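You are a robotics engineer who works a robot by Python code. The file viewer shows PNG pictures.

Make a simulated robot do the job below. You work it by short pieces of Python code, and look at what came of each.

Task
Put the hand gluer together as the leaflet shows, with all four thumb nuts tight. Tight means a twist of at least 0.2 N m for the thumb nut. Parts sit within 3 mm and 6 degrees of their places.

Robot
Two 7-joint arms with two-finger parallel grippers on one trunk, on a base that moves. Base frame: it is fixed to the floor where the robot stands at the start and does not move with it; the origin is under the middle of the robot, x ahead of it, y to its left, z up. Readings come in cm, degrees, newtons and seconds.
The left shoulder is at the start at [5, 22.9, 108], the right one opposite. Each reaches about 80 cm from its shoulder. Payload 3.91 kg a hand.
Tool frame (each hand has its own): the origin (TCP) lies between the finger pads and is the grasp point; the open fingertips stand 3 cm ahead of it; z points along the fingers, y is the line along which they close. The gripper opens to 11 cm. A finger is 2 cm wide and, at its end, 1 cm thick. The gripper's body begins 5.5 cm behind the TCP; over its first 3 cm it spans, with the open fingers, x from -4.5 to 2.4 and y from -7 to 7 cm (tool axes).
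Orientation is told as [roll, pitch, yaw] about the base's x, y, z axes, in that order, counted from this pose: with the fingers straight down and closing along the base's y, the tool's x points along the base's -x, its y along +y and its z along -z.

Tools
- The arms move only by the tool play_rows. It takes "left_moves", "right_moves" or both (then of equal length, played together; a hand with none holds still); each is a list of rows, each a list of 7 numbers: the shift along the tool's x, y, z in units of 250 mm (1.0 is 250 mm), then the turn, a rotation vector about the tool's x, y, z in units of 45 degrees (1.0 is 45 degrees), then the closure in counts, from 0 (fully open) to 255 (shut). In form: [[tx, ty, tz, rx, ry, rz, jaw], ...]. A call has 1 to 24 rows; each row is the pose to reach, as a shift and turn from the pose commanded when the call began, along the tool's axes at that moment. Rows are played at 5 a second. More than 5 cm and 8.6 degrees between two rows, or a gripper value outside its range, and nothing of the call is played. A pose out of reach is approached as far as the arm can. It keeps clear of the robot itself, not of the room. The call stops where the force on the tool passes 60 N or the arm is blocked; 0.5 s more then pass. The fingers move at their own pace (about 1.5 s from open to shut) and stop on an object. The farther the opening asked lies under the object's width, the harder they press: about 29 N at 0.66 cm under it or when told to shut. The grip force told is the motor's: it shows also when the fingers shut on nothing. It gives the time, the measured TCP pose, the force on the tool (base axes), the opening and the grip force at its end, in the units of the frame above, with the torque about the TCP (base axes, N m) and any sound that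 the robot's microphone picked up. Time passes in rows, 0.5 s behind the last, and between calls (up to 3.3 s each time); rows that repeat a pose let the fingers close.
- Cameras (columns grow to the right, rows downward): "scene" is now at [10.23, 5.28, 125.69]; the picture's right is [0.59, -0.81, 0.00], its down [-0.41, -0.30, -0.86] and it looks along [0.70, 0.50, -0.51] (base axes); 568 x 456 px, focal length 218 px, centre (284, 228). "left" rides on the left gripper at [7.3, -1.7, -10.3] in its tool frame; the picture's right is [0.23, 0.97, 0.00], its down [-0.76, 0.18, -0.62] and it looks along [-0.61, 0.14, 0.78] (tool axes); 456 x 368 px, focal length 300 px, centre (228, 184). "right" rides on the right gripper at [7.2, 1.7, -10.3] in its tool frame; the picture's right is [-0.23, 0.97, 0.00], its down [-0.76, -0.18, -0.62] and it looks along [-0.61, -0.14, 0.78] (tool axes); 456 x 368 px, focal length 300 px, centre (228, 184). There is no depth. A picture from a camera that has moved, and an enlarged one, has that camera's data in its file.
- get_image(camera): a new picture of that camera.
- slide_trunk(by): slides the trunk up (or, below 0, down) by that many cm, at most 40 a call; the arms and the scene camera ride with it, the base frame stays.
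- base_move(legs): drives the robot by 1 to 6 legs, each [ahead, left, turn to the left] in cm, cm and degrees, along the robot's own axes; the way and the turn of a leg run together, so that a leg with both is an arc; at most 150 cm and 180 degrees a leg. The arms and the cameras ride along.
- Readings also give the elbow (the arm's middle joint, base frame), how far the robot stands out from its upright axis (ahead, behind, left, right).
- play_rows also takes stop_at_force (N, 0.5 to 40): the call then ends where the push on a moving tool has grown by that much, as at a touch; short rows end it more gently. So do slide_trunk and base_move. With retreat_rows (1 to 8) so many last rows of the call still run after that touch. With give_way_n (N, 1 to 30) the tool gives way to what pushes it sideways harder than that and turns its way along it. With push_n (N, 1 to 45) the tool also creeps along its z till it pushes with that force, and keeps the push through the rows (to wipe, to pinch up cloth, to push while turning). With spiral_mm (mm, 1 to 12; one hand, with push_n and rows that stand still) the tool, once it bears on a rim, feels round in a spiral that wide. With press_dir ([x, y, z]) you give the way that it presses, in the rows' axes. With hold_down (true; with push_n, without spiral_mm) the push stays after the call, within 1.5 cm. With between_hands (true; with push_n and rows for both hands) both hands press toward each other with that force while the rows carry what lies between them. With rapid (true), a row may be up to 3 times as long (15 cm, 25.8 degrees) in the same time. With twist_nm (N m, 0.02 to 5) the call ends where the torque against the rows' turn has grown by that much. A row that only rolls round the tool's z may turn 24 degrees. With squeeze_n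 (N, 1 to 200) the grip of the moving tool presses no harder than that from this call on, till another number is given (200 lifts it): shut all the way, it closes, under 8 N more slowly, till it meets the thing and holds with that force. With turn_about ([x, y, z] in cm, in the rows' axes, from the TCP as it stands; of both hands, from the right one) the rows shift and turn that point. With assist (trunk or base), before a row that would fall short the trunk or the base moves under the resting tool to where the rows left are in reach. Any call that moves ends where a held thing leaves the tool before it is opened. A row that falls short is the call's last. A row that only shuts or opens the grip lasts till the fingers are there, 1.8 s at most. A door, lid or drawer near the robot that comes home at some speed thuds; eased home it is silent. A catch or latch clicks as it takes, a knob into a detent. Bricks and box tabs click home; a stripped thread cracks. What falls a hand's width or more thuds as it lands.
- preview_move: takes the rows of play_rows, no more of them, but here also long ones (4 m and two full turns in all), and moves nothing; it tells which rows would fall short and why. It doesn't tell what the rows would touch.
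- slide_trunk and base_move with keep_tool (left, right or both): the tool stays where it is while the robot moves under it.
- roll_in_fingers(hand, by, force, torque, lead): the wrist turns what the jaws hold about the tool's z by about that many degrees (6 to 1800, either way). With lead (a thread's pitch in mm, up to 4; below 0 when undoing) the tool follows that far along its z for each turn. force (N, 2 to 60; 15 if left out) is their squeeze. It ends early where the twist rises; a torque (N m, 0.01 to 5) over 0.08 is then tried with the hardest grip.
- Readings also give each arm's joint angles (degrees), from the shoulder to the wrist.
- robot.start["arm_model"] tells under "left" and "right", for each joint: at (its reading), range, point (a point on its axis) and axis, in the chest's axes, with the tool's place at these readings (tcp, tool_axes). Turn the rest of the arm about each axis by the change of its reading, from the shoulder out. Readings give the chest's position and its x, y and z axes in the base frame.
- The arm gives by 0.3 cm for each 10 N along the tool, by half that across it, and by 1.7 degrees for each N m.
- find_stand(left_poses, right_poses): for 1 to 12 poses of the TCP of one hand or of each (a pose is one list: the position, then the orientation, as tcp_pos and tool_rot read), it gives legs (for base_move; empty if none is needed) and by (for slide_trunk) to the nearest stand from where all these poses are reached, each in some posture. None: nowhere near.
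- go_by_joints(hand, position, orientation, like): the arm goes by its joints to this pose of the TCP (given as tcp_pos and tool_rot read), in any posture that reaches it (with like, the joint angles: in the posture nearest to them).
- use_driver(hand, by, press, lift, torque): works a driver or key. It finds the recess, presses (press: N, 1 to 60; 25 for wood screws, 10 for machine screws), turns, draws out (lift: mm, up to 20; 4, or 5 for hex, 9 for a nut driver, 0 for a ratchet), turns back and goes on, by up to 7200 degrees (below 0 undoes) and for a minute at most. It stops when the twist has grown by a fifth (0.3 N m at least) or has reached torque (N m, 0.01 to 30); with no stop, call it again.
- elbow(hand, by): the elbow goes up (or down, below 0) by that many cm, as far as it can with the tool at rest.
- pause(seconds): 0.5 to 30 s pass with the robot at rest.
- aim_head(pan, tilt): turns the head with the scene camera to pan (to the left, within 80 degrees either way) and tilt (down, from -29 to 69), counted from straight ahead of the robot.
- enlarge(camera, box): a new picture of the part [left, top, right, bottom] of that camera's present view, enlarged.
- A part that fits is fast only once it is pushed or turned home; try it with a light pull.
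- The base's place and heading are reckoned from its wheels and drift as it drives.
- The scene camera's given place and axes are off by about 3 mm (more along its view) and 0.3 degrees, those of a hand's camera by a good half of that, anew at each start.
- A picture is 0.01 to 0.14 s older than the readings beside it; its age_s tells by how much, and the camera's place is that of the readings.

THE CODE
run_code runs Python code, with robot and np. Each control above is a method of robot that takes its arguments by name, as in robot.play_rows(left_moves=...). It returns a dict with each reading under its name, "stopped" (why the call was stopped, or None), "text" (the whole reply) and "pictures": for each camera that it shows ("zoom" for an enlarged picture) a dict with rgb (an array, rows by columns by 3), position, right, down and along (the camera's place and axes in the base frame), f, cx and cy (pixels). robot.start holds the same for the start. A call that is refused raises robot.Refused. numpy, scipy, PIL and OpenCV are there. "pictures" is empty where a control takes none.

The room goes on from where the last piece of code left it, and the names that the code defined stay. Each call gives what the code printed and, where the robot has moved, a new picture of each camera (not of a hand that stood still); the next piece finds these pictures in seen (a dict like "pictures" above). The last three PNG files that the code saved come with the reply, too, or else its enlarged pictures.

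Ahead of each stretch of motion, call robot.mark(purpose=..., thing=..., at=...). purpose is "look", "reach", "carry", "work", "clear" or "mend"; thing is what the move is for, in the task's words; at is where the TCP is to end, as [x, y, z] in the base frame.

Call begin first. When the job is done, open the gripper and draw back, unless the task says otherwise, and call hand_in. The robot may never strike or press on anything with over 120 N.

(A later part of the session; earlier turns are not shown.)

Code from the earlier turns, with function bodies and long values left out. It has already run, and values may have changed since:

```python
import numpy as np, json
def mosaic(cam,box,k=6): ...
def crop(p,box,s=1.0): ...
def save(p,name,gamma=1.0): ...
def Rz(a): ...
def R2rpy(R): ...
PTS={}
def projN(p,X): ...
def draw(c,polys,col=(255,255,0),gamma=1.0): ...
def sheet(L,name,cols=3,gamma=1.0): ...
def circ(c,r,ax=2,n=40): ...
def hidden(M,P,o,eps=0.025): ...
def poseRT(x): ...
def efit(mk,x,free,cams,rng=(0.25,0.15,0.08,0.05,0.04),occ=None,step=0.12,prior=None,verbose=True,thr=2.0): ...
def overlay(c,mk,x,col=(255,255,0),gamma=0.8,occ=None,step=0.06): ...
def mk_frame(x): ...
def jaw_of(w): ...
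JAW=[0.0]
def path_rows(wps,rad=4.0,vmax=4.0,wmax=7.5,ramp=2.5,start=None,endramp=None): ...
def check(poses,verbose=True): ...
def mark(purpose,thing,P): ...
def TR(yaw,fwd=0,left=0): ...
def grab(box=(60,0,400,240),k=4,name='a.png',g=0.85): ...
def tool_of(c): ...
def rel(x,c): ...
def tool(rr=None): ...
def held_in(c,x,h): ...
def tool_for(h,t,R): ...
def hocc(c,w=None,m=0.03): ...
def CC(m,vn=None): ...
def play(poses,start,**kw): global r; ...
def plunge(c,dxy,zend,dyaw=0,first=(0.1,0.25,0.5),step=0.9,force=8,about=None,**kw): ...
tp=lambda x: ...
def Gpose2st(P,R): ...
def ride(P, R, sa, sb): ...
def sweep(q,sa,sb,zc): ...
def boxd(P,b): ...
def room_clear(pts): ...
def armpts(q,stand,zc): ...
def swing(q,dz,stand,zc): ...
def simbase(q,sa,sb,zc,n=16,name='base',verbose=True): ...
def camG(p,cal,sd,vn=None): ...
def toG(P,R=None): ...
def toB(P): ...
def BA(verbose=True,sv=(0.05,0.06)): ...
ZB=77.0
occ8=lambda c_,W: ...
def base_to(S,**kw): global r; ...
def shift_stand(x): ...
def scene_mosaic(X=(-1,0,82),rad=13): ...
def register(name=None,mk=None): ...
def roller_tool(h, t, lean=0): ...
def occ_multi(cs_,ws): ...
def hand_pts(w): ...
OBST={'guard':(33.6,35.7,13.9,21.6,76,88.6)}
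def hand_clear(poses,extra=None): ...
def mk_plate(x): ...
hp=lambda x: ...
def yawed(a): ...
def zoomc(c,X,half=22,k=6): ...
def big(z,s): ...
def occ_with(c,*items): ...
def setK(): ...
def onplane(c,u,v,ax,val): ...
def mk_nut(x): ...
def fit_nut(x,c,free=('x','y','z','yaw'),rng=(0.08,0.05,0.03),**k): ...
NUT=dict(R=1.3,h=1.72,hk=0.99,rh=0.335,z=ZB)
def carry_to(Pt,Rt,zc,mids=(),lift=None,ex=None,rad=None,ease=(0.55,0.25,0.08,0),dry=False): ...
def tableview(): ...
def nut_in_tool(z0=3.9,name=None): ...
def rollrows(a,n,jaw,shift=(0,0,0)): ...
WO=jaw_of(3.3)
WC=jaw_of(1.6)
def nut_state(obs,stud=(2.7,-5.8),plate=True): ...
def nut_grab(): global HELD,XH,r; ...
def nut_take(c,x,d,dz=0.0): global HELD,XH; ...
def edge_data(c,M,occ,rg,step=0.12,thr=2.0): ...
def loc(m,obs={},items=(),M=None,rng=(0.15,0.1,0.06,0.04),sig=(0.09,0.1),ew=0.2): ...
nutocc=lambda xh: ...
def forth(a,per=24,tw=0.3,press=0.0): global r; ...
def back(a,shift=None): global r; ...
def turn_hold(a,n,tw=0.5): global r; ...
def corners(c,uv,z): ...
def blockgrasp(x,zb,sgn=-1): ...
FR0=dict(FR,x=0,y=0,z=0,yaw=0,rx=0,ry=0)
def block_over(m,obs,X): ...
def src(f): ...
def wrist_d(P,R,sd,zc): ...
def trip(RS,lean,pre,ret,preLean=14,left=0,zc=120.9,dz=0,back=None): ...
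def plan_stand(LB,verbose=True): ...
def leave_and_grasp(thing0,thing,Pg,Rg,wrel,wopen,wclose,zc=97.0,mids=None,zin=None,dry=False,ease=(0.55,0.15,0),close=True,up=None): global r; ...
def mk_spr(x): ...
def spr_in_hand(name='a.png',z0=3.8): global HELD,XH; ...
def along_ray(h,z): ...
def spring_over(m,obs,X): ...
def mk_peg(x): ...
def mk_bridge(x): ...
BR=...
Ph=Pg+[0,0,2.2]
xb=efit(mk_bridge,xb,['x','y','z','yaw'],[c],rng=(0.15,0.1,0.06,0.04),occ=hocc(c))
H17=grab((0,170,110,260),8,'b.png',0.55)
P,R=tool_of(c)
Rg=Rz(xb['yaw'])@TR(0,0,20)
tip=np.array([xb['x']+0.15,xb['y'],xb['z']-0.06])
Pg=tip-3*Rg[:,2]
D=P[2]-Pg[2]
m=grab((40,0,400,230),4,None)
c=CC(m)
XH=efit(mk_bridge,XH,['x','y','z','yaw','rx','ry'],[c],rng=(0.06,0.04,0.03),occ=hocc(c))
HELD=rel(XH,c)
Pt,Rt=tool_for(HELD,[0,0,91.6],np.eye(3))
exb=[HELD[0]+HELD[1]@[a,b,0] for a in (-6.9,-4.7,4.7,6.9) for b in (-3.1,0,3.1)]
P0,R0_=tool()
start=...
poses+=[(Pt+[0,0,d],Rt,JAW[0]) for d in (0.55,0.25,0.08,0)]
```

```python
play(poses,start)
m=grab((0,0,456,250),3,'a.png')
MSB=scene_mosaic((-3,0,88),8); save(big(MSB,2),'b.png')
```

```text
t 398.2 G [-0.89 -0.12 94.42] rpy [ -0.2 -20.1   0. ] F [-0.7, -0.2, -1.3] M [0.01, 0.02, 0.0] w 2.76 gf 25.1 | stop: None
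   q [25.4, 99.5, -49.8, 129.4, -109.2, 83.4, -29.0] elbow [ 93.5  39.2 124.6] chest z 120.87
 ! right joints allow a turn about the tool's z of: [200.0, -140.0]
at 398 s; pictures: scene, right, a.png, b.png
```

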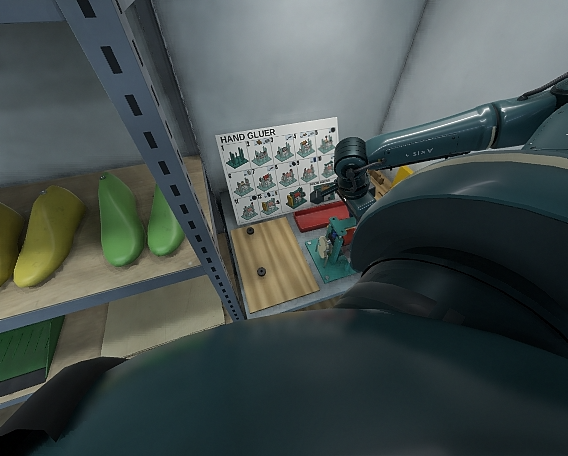

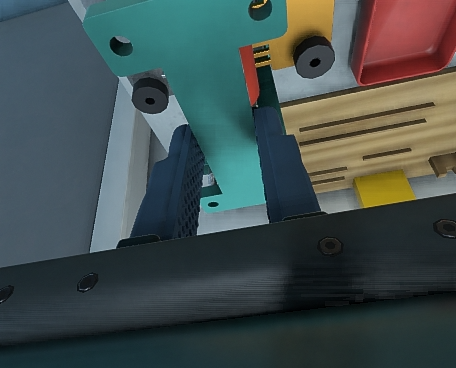

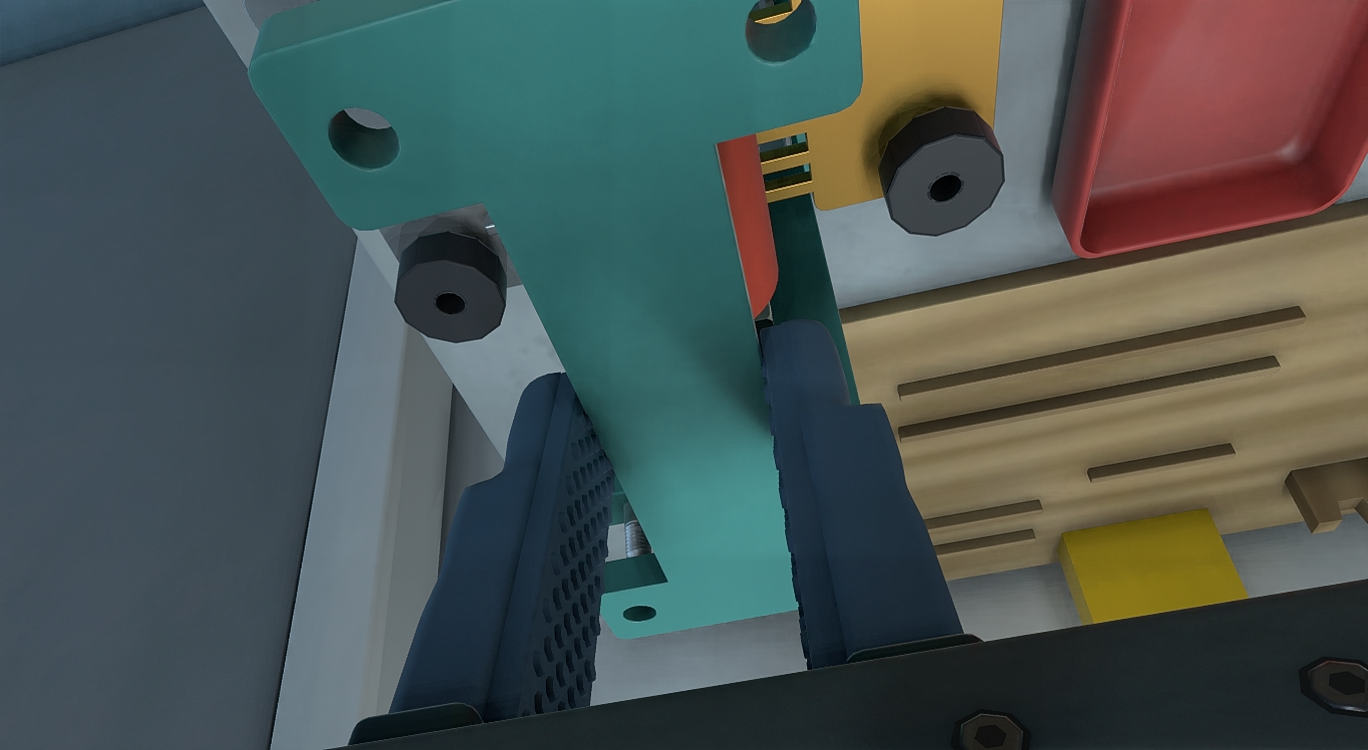

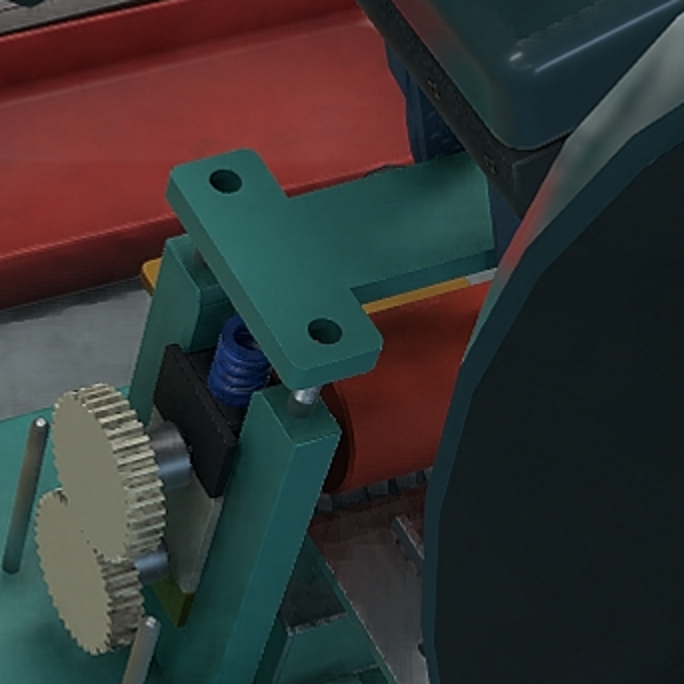

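```python
print({k:np.round(PTS[k],2) for k in ('tR','cR','tL','cL','fFR','fFL','fBL','fBR')}, NUT)
c0=CC(m); xh=held_in(c0,XH,HELD)
XH=efit(mk_bridge,xh,['x','y','z','yaw','rx','ry'],[c0],rng=(0.1,0.06,0.04,0.03),occ=hocc(c0)); HELD=rel(XH,c0); print(HELD[0].round(3),HELD[1].round(3))
PTS['nT']=np.array([2.7,-5.8,84.98]); PTS['nC']=np.array([2.7,5.8,84.98])
z1=zoomc(c0,PTS['nT'],22,8); z2=zoomc(c0,PTS['nC'],22,8); z3=zoomc(c0,[5.8,-2.3,90.3],22,8)
nT=efit(mk_nut,dict(NUT,x=2.7,y=-5.8,z=83.26,yaw=0),['x','y'],[z1],rng=(0.3,0.2),verbose=False)
best_=[]
for zc_,n0 in ((z1,dict(NUT,x=2.7,y=-5.8,z=83.26)),(z2,dict(NUT,x=2.7,y=5.8,z=83.26))):
    xs=[efit(mk_nut,dict(n0,yaw=y_),['x','y','yaw'],[zc_],rng=(0.25,0.15,0.08,0.05),step=0.06) for y_ in (0,10,20)]
    best_.append(xs)
sheet([overlay(z1,mk_nut,best_[0][0],gamma=0.6,step=0.1),overlay(z2,mk_nut,best_[1][0],gamma=0.6,step=0.1),overlay(z3,mk_frame,FR0,gamma=0.6)],'a.png',3)
```

```text
{'tR': array([ 2.7 , -5.8 , 84.03]), 'cR': array([ 2.7 ,  5.8 , 84.03]), 'tL': array([-2.7, -5.8, 83.6]), 'cL': array([-2.7,  5.8, 83.6]), 'fFR': array([ 5.8 , -2.3 , 91.04]), 'fFL': array([-5.8 , -2.3 , 91.04]), 'fBL': array([-5.8 ,  2.3 , 90.53]), 'fBR': array([ 5.8 ,  2.3 , 90.53])} {'R': 1.3, 'h': 1.72, 'hk': 0.99, 'rh': 0.335, 'z': 77.0}
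{'x': -0.076, 'y': -0.125, 'z': 91.579, 'yaw': 0.038, 'rx': -0.335, 'ry': -0.211} n 250 med 0.38
[0.212 0.007 2.952] [[-0.94   0.002 -0.341]
 [ 0.001  1.     0.003]
 [ 0.341  0.002 -0.94 ]]
{'x': 2.691, 'y': -5.838, 'yaw': -3.751} n 170 med 0.29
{'x': 2.692, 'y': -5.837, 'yaw': 5.24} n 168 med 0.59
{'x': 2.691, 'y': -5.838, 'yaw': 26.198} n 170 med 0.31
{'x': 2.707, 'y': 5.727, 'yaw': 7.097} n 149 med 0.19
{'x': 2.707, 'y': 5.727, 'yaw': 7.118} n 149 med 0.17
{'x': 2.707, 'y': 5.728, 'yaw': 12.573} n 152 med 0.28
at 398 s; pictures: a.png
```

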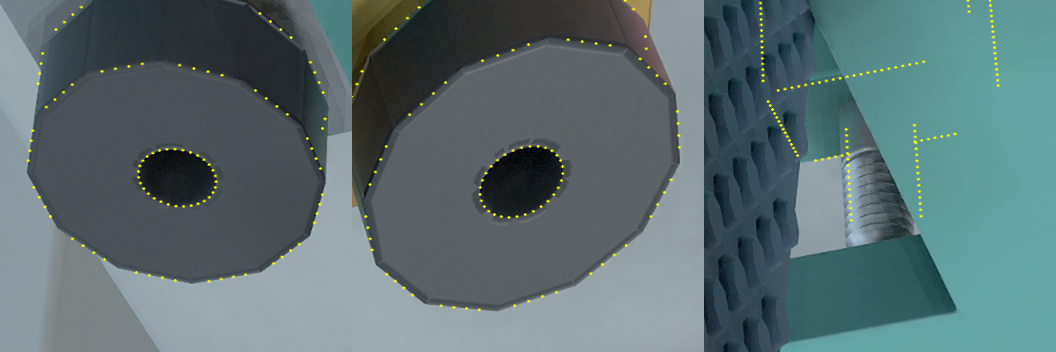

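```python
MSB=mosaic('scene',[316,214,356,266],10); cs=CC(MSB)
def socc(c_,W):
    u=projN(c_,W); return u[:,0]>300-0.13*np.maximum(u[:,1]-100,0)
ocb=lambda c_,W: socc(c_,W)|hidden(mk_bridge(XH),(W-poseRT(XH)[1])@poseRT(XH)[0],poseRT(XH)[0].T@(c_['position']-poseRT(XH)[1]),0)|(W[:,2]<84)
xf_=efit(mk_frame,FR0,['x','y'],[cs],rng=(0.25,0.15,0.1,0.06),occ=ocb,step=0.06)
xb=efit(mk_bridge,XH,['x','y'],[cs],rng=(0.25,0.15,0.1,0.06),occ=socc,step=0.06)
print('relative',xb['x']-xf_['x'],xb['y']-xf_['y'])
save(overlay(overlay(big(cs,2),mk_frame,xf_,occ=None,step=0.15),mk_bridge,xb,col=(255,0,0),gamma=1,step=0.15),'a.png',1)
```

```text
{'x': 0.022, 'y': 0.016} n 501 med 0.50
{'x': -0.048, 'y': -0.021} n 335 med 0.60
relative -0.07043909186995047 -0.037286200056883226
at 398 s; pictures: a.png
```

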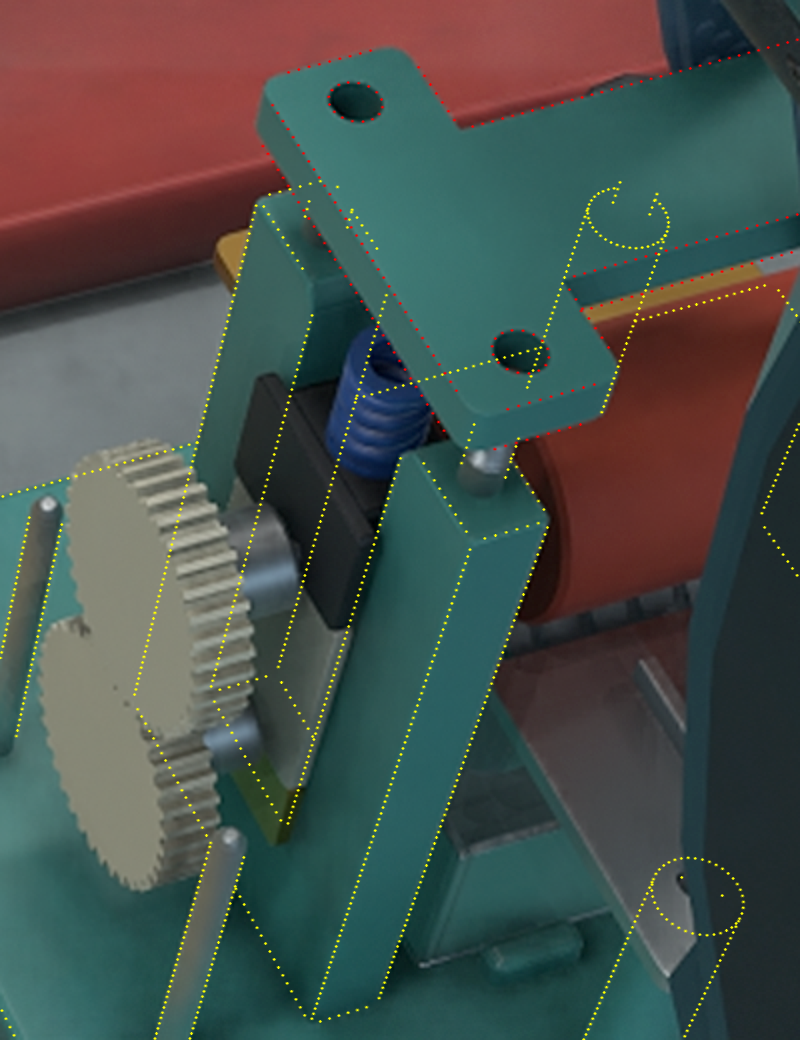

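```python
plunge(c0,(0.08,0.065),92.33,dyaw=-0.08,first=(0.08,0.22,0.42),step=0.33,force=5)
m=grab((0,0,456,250),3,'a.png')
MSB=mosaic('scene',[316,214,356,266],10); save(big(MSB,2),'b.png')
```

```text
plan: rows 9 clear 5.6 margin 14 reach 30.2 q [  24.   98.  -52.  128. -112.   82.  -28.] elbow [ 93.  40. 124.]
t 400.4 G [-0.75  0.17 92.93] rpy [ -0.2 -20.    0.1] F [0.0, -0.7, -0.2] M [-0.04, 0.0, -0.04] w 2.76 gf 25.2 | stop: stopped in row 8 (right hand): the force on the tool changed by as much as was asked; the commanded pose now lies on the row's line, as far along as the tool got
   q [24.0, 98.0, -50.9, 128.1, -111.4, 82.1, -28.5] elbow [ 93.5  39.8 124.2] chest z 120.86
 ! right joints allow a turn about the tool's z of: [200.0, -140.0]
 ! stopped in row 8 (right hand): the force on the tool changed by as much as was asked; the commanded pose now lies on the row's line, as far along as the tool got
at 400 s; pictures: scene, right, a.png, b.png
```

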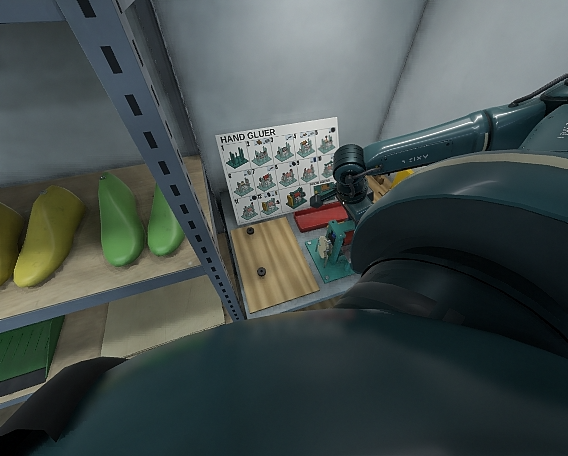

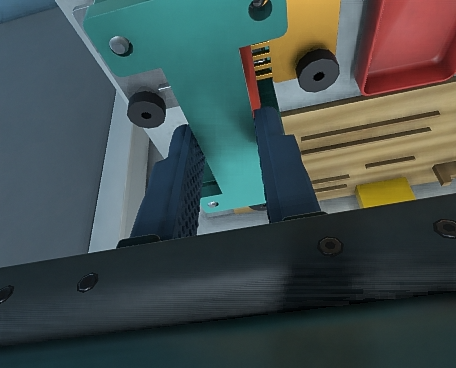

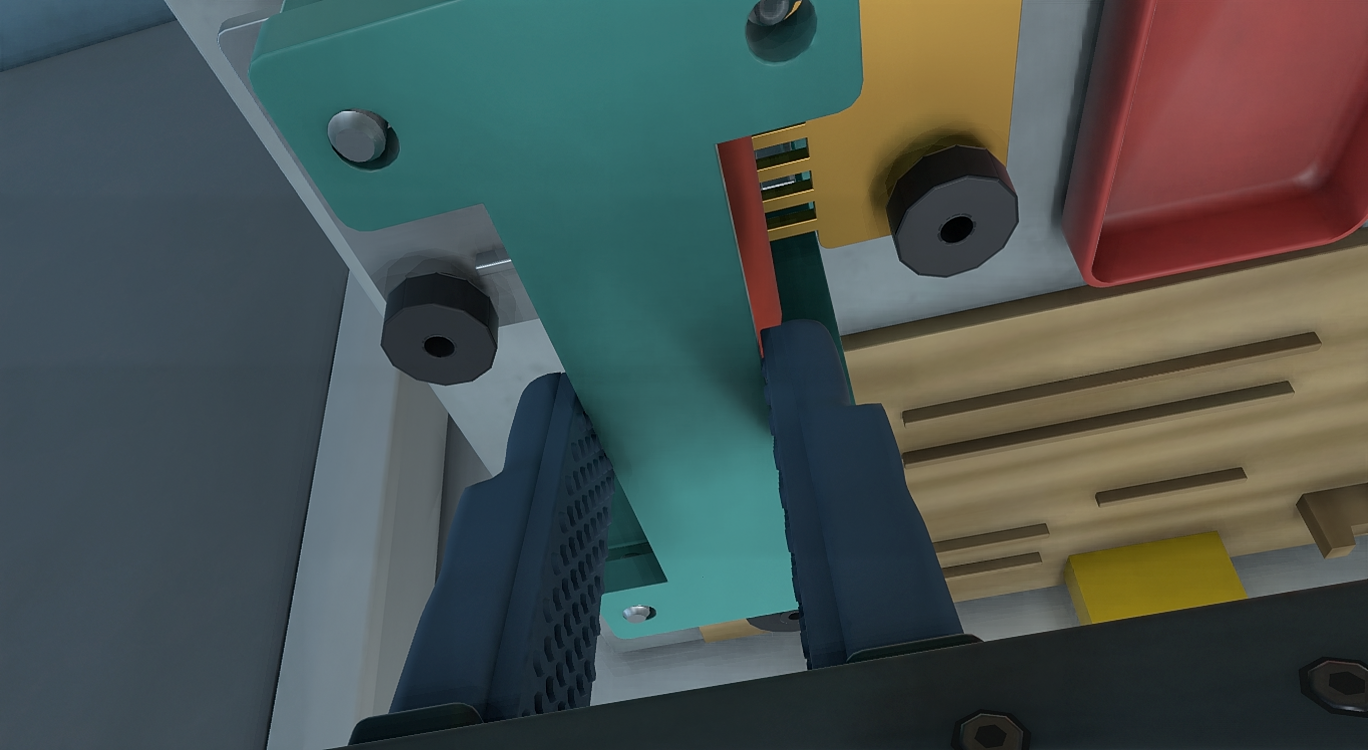

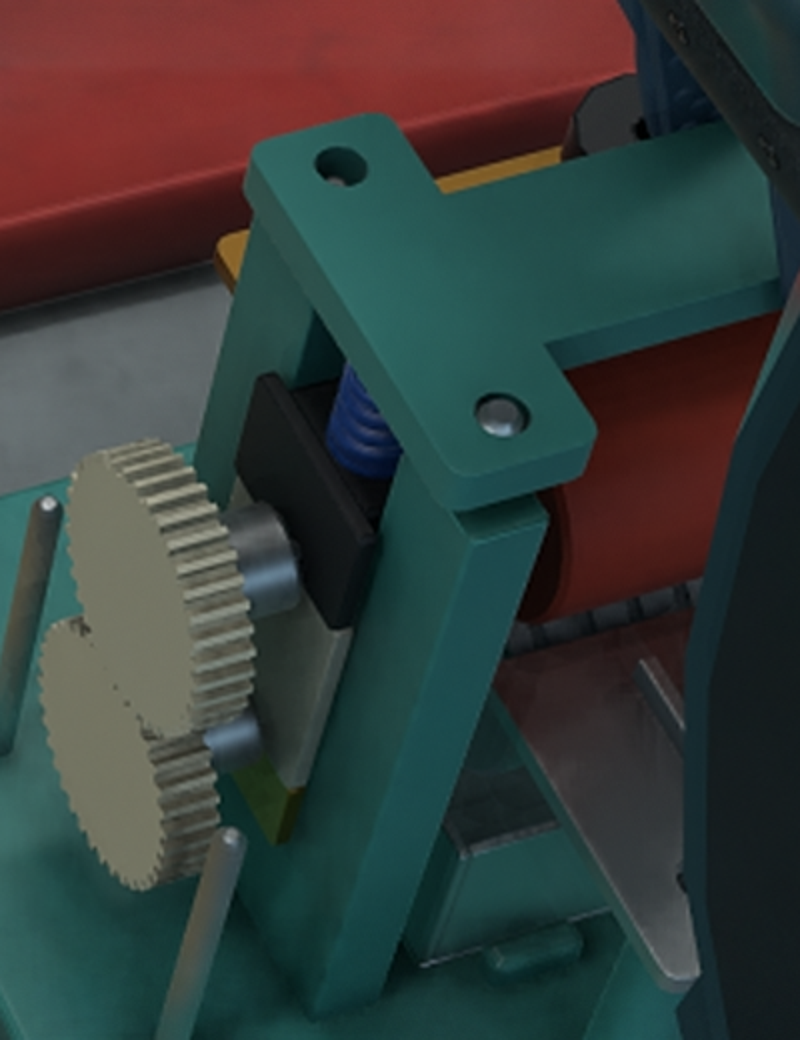

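```python
c0=CC(m); xh=held_in(c0,XH,HELD)
XH=efit(mk_bridge,xh,['x','y','z','yaw','rx','ry'],[c0],rng=(0.1,0.06,0.04,0.03),occ=hocc(c0)); HELD=rel(XH,c0); print(HELD[0].round(3),HELD[1].round(3))
z1=zoomc(c0,PTS['nT'],22,8); z2=zoomc(c0,PTS['nC'],22,8)
a1=efit(mk_nut,dict(NUT,x=2.7,y=-5.8,z=83.26,yaw=-3.8),['x','y'],[z1],rng=(0.25,0.15,0.08,0.05),step=0.06)
a2=efit(mk_nut,dict(NUT,x=2.7,y=5.8,z=83.26,yaw=7.1),['x','y'],[z2],rng=(0.25,0.15,0.08,0.05),step=0.06)
cs=CC(MSB); xf_=efit(mk_frame,FR0,['x','y'],[cs],rng=(0.25,0.15,0.1,0.06),occ=ocb,step=0.06)
xb=efit(mk_bridge,XH,['x','y'],[cs],rng=(0.25,0.15,0.1,0.06),occ=socc,step=0.06); print('relative',xb['x']-xf_['x'],xb['y']-xf_['y'])
L=[]
for p_ in ([-5.8,-2.3,90.9],[5.8,-2.3,90.9],[-5.8,2.3,90.6]):
    z=zoomc(c0,p_,16,12); L.append(big(overlay(z,mk_bridge,XH,gamma=0.7,step=0.3),1.1))
sheet([crop(z,[0,0,420,420]) for z in L],'a.png',3)
```

```text
{'x': 0.064, 'y': 0.167, 'z': 90.096, 'yaw': 0.083, 'rx': -0.068, 'ry': -0.088} n 249 med 0.31
[0.205 0.011 2.942] [[-0.94   0.001 -0.341]
 [ 0.001  1.    -0.002]
 [ 0.341 -0.003 -0.94 ]]
{'x': 2.694, 'y': -5.667} n 151 med 0.30
{'x': 2.694, 'y': 5.901} n 142 med 0.20
{'x': 0.015, 'y': 0.011} n 425 med 0.46
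{'x': 0.057, 'y': 0.068} n 356 med 0.40
relative 0.042090570491037205 0.056884930825387786
at 400 s; pictures: a.png
```

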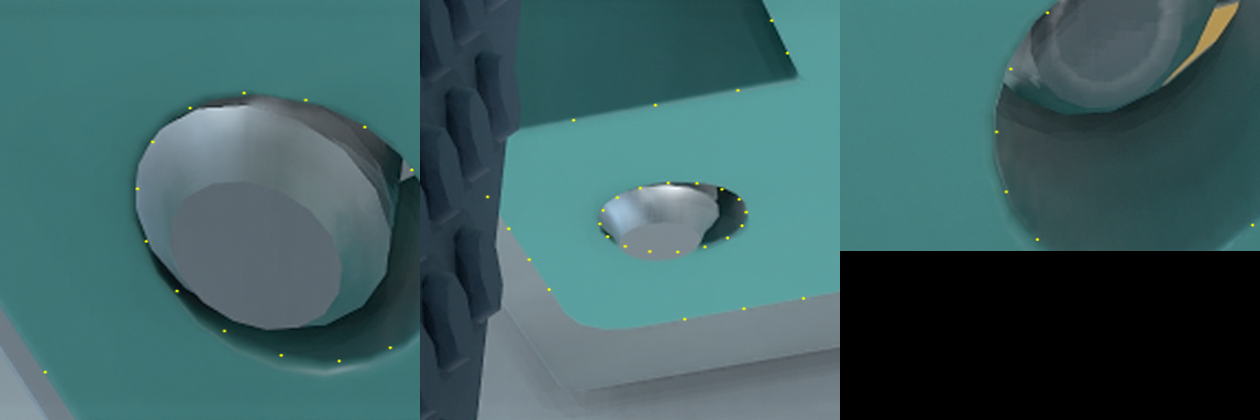

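```python
P,R=tool_of(c0)
plunge(c0,(-0.05,-0.06),P[2]-0.62,dyaw=-0.05,first=(0.04,0.16),step=0.25,force=6)
m=grab((0,0,456,250),3,'a.png')
MSB=mosaic('scene',[316,214,356,266],10); save(big(MSB,2),'b.png')
```

```text
plan: rows 4 clear 5.9 margin 16 reach 30.3 q [  24.   97.  -51.  128. -112.   82.  -28.] elbow [ 93.  40. 124.]
t 401.7 G [-0.76 -0.12 92.43] rpy [ -0.1 -19.9   0. ] F [-0.5, 1.4, -1.6] M [-0.03, 0.0, -0.04] w 2.76 gf 25.0 | stop: None
   q [23.6, 97.8, -51.5, 128.1, -112.3, 81.4, -27.9] elbow [ 93.6  39.9 124. ] chest z 120.87
 ! right joints allow a turn about the tool's z of: [200.0, -140.0]
at 402 s; pictures: scene, right, a.png, b.png
```

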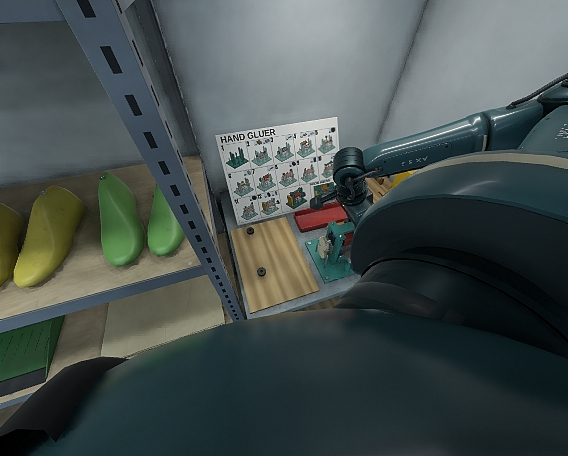

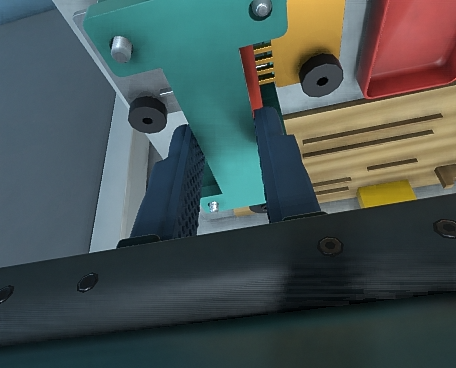

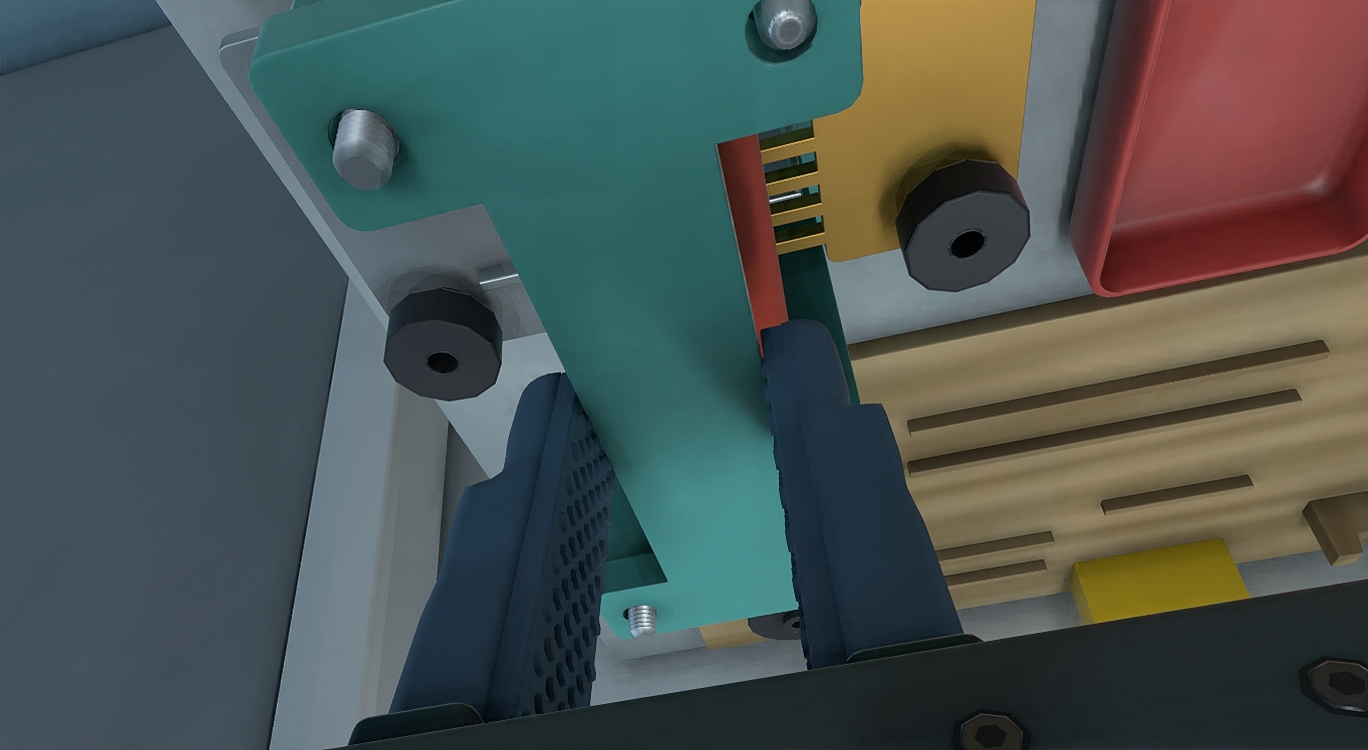

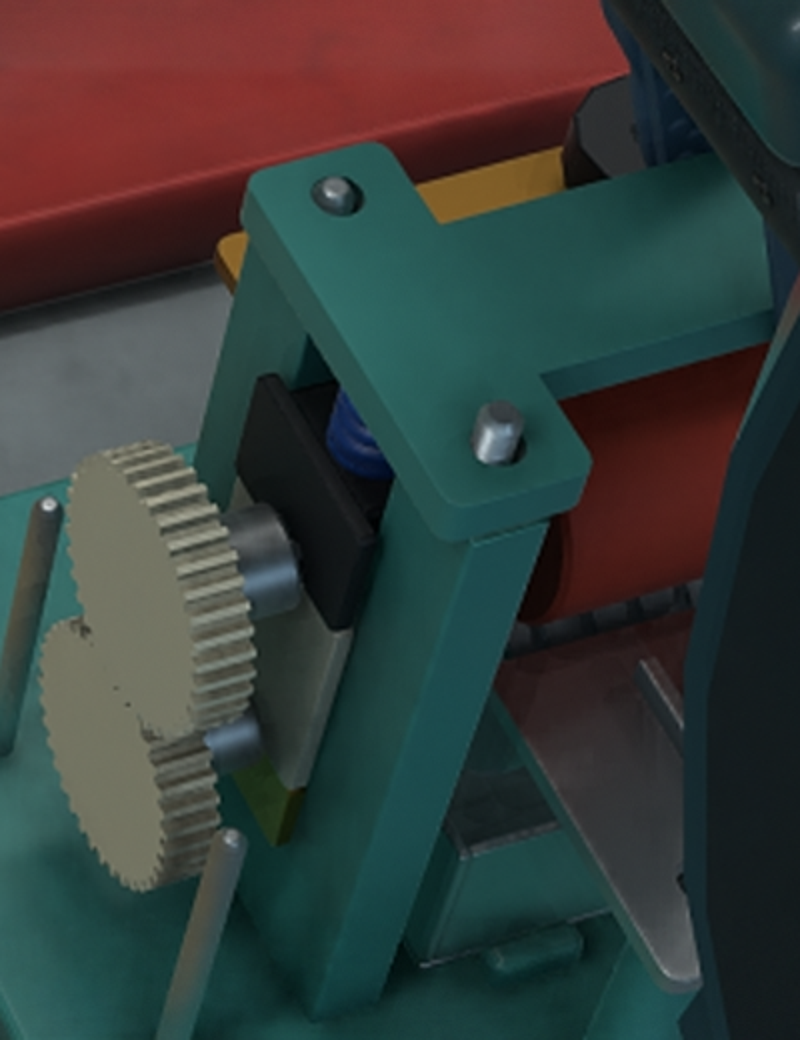

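```python
for f in (rollrows,back,fit_nut,nut_state,nutocc): print(src(f))
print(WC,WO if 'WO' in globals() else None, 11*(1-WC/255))
OBST['bridge']=(-6.9,6.9,-3.1,3.1,89.5,90.4)
Ph=np.array([-27.44,0.84,ZB+3.8+1.7]); Rh=TR(50)
p_=leave_and_grasp('bridge','thumb nut',Ph,Rh,3.9,3.9,0,zc=96.5,mids=[([-15,0.4,96.5],TR(22,0,7))],zin=92,close=False,dry=True,ease=(0.45,0.1,0))
print(np.array([np.r_[p[0],R2rpy(p[1])] for p in p_]).round(1))
```

```text
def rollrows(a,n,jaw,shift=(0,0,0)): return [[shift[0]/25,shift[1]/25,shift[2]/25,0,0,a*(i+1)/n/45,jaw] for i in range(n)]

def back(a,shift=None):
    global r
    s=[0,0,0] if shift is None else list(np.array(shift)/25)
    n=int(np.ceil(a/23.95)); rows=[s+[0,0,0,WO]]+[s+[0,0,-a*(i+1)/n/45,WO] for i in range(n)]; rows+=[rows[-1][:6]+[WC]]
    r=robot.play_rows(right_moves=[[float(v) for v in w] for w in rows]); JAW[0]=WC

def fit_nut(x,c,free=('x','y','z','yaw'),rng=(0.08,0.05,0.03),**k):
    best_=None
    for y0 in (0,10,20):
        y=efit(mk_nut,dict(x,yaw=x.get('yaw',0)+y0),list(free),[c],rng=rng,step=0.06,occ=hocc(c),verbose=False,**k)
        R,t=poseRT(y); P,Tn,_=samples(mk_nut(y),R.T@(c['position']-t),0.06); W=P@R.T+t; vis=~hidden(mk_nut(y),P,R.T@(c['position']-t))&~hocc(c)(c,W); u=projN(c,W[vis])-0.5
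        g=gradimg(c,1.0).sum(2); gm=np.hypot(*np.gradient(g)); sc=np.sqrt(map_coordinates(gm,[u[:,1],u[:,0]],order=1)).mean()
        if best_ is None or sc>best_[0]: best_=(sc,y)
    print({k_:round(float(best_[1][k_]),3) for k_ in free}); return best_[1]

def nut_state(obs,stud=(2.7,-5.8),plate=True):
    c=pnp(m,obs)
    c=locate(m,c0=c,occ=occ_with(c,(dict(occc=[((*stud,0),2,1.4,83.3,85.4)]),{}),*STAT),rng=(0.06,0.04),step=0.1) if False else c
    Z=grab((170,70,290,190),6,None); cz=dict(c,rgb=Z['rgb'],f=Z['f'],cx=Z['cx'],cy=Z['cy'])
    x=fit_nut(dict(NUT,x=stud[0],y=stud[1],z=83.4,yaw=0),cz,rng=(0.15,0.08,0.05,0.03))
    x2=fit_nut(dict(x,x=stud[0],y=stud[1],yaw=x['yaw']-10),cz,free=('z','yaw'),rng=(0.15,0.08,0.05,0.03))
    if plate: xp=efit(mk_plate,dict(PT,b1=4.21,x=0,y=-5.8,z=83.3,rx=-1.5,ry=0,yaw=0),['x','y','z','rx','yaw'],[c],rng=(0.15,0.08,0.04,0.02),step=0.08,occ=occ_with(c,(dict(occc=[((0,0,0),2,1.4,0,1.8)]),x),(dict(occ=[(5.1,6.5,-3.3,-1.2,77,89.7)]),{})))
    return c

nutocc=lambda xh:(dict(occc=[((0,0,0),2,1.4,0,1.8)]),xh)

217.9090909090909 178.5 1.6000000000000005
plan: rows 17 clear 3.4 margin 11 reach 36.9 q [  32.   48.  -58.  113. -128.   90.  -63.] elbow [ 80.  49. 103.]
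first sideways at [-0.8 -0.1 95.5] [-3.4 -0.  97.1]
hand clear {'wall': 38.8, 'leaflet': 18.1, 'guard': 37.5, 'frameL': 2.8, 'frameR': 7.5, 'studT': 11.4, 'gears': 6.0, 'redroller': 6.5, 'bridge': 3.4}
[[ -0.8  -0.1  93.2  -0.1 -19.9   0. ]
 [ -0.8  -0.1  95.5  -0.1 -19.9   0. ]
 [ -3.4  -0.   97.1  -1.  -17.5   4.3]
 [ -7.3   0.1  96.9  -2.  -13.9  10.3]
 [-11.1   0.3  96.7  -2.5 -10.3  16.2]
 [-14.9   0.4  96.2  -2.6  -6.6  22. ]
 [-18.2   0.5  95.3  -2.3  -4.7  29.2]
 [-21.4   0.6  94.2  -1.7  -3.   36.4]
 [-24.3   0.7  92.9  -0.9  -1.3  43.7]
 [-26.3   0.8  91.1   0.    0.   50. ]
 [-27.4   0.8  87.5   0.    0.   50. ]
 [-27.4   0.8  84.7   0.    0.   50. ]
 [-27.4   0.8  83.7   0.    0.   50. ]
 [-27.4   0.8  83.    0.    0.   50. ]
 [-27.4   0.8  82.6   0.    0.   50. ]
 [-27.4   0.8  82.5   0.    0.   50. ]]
at 402 s; pictures: none, as the robot has not moved
```

```python
leave_and_grasp('bridge','thumb nut',Ph,Rh,3.9,3.9,0,zc=96.5,mids=[([-15,0.4,96.5],TR(22,0,7))],zin=92,close=False,ease=(0.45,0.1,0))
c,x,d=nut_grab()
MSB=scene_mosaic((-3,0,86),9); save(big(MSB,2),'b.png')
```

```text
plan: rows 17 clear 3.4 margin 11 reach 36.9 q [  32.   48.  -58.  113. -128.   90.  -63.] elbow [ 80.  49. 103.]
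first sideways at [-0.8 -0.1 95.5] [-3.4 -0.  97.1]
hand clear {'wall': 38.8, 'leaflet': 18.1, 'guard': 37.5, 'frameL': 2.8, 'frameR': 7.5, 'studT': 11.4, 'gears': 6.0, 'redroller': 6.5, 'bridge': 3.4}
t 402.2 G [-0.72 -0.14 92.41] rpy [ -0.1 -19.8  -0. ] F [0.0, 0.6, 0.0] M [-0.02, -0.02, -0.02] w 3.94 gf 0.1 | stop: None
   q [23.5, 97.9, -51.5, 128.1, -112.2, 81.2, -28.0] elbow [ 93.6  39.7 124.1] chest z 120.87
 ! right joints allow a turn about the tool's z of: [200.0, -140.0]
t 405.7 G [-27.42   0.88  82.57] rpy [-0.  -0.3 50.1] F [-0.4, 0.5, 0.2] M [0.02, 0.01, 0.02] w 3.94 gf 0.0 | stop: None
   q [32.6, 47.9, -57.8, 112.6, -128.2, 89.8, -63.0] elbow [ 80.7  48.4 102.6] chest z 120.87
 ! right joints allow a turn about the tool's z of: [270.0, -120.0]
{'x': -27.403, 'y': 0.735, 'z': 77.022, 'yaw': -3.089}
offset [ 0.014 -0.148 -1.75 ]
at 406 s; pictures: scene, right, a.png, b.png
```

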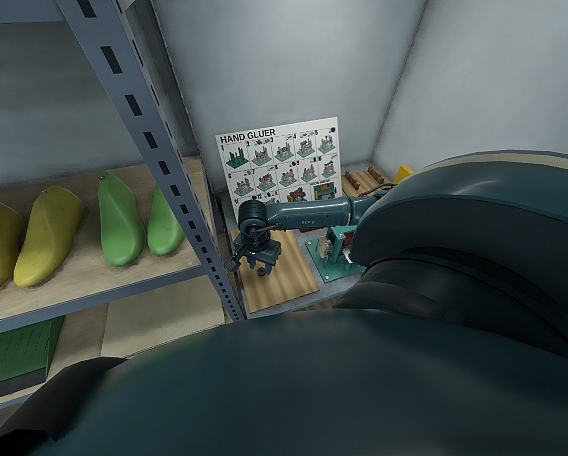

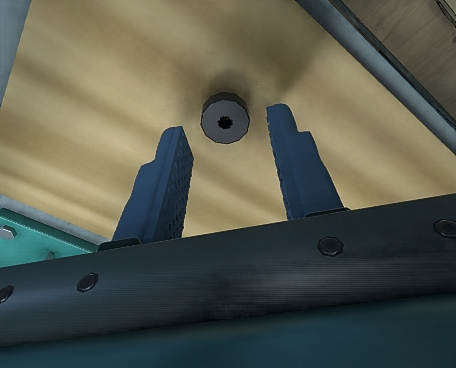

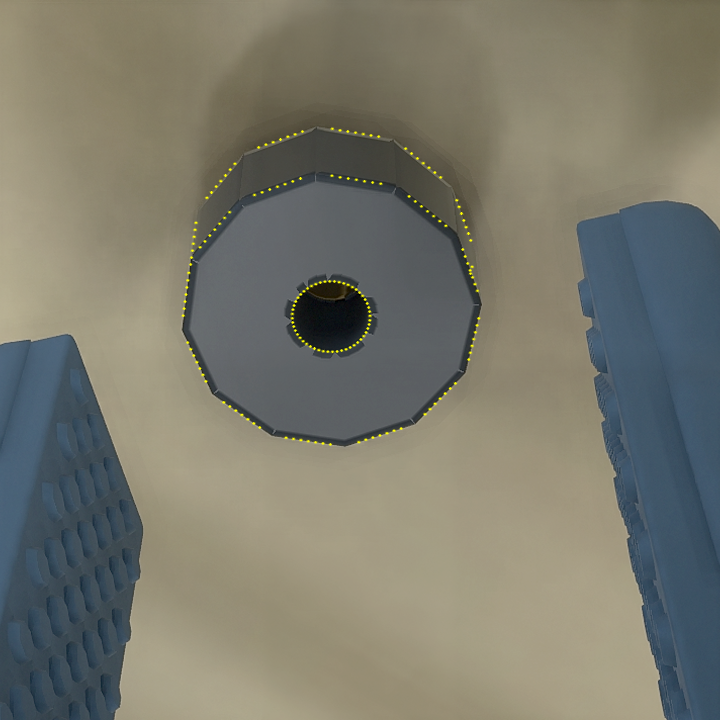

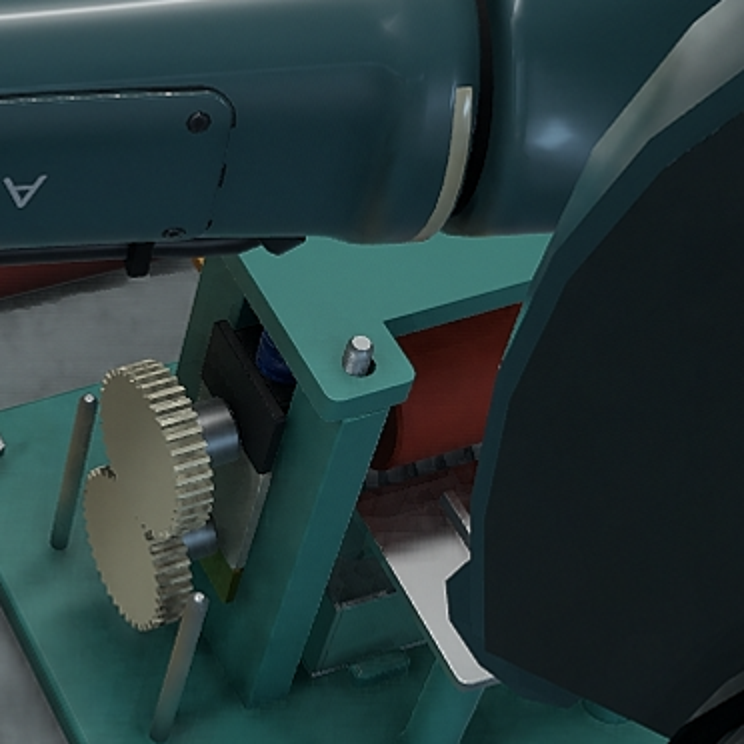

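```python
nut_take(c,x,d)
Rt=TR(100); Pt=np.array([-5.8,-2.3,92.0])-Rt@HELD[0]
mark('carry','thumb nut',Pt-[0,0,1.35])
carry_to(Pt,Rt,98.0,lift=9,mids=[([-17,-1,98],TR(72))],ex=[[0,0,3.9]])
m=grab((40,0,420,240),4,'a.png')
```

```text
t 407.4 G [-27.52   0.79  80.57] rpy [-0.2  0.3 56.5] F [-0.7, 0.6, -0.5] M [0.02, 0.02, -0.01] w 2.41 gf 22.5 | stop: None
   q [32.3, 47.5, -60.0, 110.2, -128.9, 86.8, -70.0] elbow [ 80.5  48.3 103. ] chest z 120.87
 ! right joints allow a turn about the tool's z of: [270.0, -110.0]
{'x': -27.519, 'y': 0.777, 'z': 76.899, 'yaw': -2.687}
in hand [-0.006  0.013  3.673]
plan: rows 16 clear 3.4 margin 7 reach 37.7 q [  31.  109.  -55.  135.  -94.   63. -134.] elbow [ 94.  37. 129.]
hand clear {'wall': 37.6, 'leaflet': 18.4, 'guard': 39.2, 'frameL': 2.6, 'frameR': 9.7, 'studT': 12.4, 'gears': 6.4, 'redroller': 6.7, 'bridge': 3.3}
target [-5.79 -2.3  95.67] [  0.   0. 100.]
t 410.9 G [-5.8  -2.2  95.76] rpy [  0.2  -0.4 100. ] F [0.9, 0.1, -0.7] M [0.0, 0.0, -0.02] w 2.42 gf 28.5 | stop: None
   q [31.3, 108.8, -55.8, 134.5, -94.6, 62.0, -134.8] elbow [ 93.6  36.  128.7] chest z 120.87
 ! right joints allow a turn about the tool's z of: [300.0, -30.0]
at 411 s; pictures: scene, right, a.png
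```

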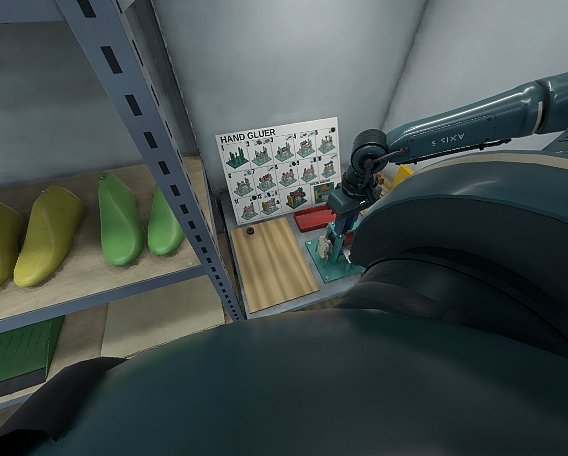

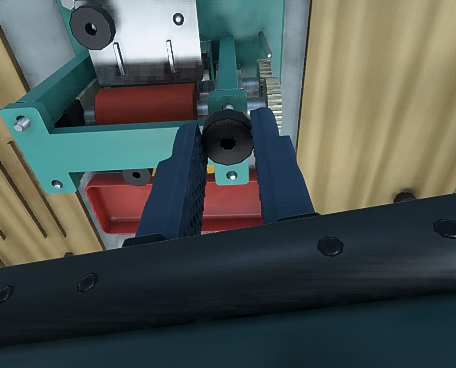

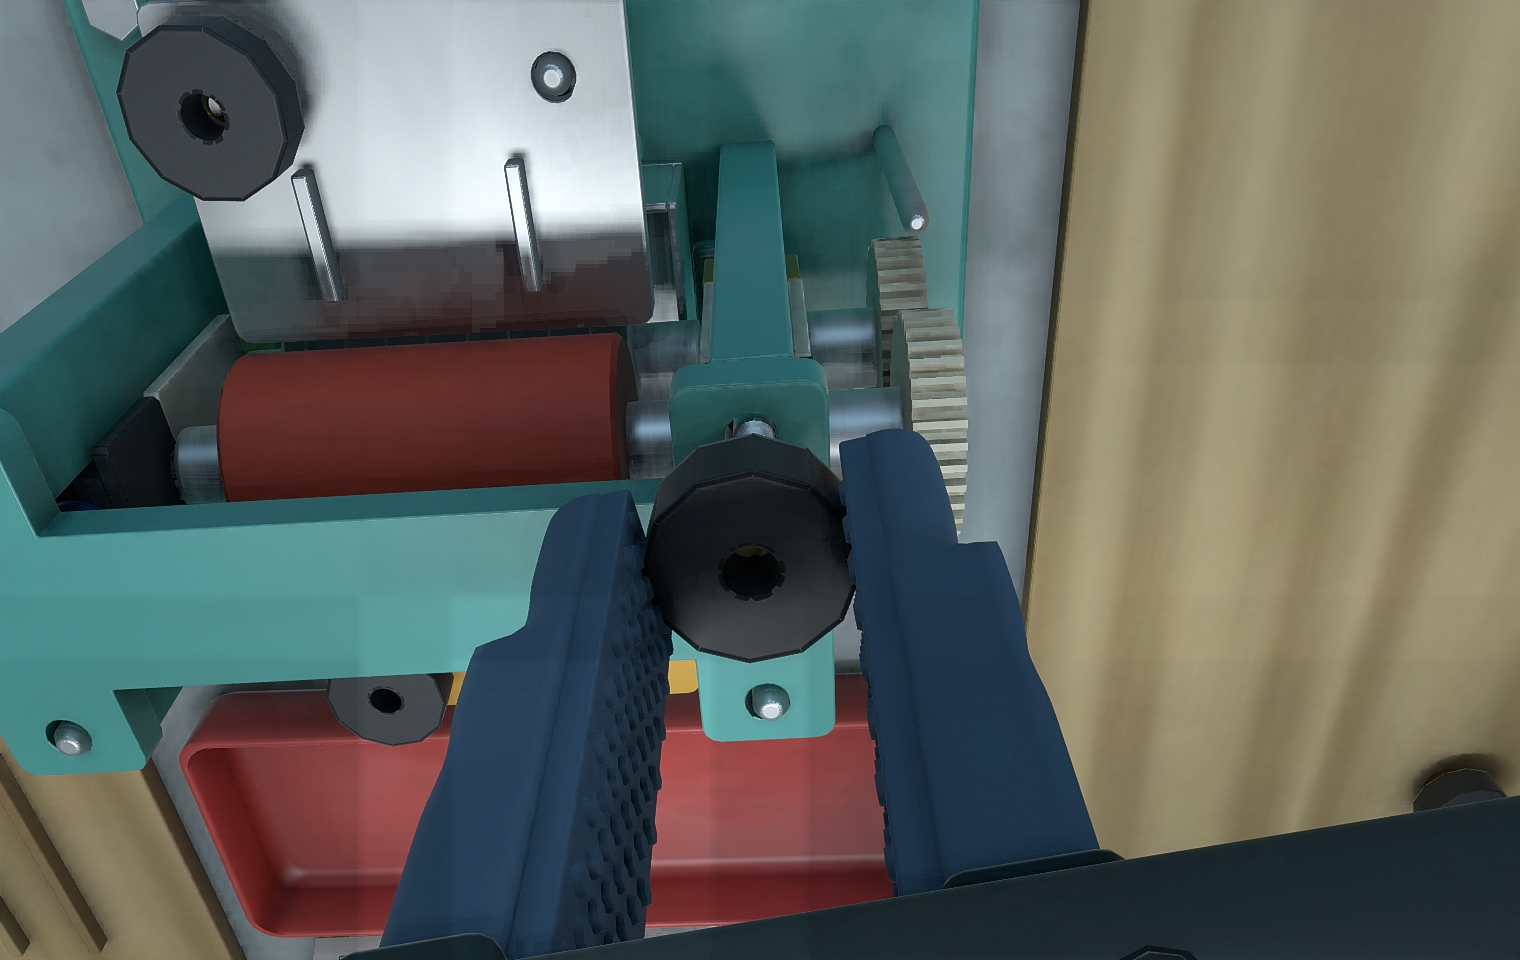

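```python
BRS=dict(BR,x=0,y=0,z=89.59,yaw=0,rx=0,ry=0)
def nut_over(m,obs,S):
    global XH,HELD
    c0=CC(m); xh=held_in(c0,XH,HELD)
    c=loc(m,obs,items=[nutocc(xh),(mk_bridge(BRS),BRS)])
    xh=held_in(c,XH,HELD); print('held',{k:round(float(xh[k]),2) for k in('x','y','z','rx','ry')})
    cz=zoomc(c,[S[0],S[1],92.0],45,6)
    x2=fit_nut(dict(xh,yaw=xh['yaw']-10),cz,free=('x','y','yaw'),rng=(0.1,0.05,0.03))
    o=overlay(cz,mk_nut,x2,gamma=0.55,occ=hocc(c)); o=draw(o,[circ([S[0],S[1],90.4],0.3)],col=(255,0,0)) if False else o
    o=overlay(o,lambda x:dict(cyl=[((0,0,0),2,0.3,0,0.5)]),dict(x=S[0],y=S[1],z=90.4,yaw=0,rx=0,ry=0),col=(255,0,0),gamma=1)
    save(big(o,1.6),'a.png',1); print(tool_of(c)[0].round(2),R2rpy(tool_of(c)[1]).round(1)); return c,x2
c,x2=nut_over(m,{'fBL':(771,710),'fBR':(68,746),'gF':(917,222),'tL':(552,77),'nC':(386,701),'nT':(203,115)},(-5.8,-2.3))
```

```text
loc [-0.09 -0.03  0.02  0.1  -0.02  0.01] edges 625 med 0.96 {'fBL': [0.1, -0.2], 'fBR': [1.0, -0.9], 'gF': [0.1, 0.7], 'tL': [0.5, -0.9], 'nC': [-1.0, 0.0], 'nT': [-1.1, 1.4]}
held {'x': -5.74, 'y': -2.22, 'z': 92.03, 'rx': 0.72, 'ry': 0.07}
{'x': -5.735, 'y': -2.217, 'yaw': 40.873}
[-5.71 -2.24 95.71] [  0.2  -0.3 100. ]
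at 411 s; pictures: a.png
```

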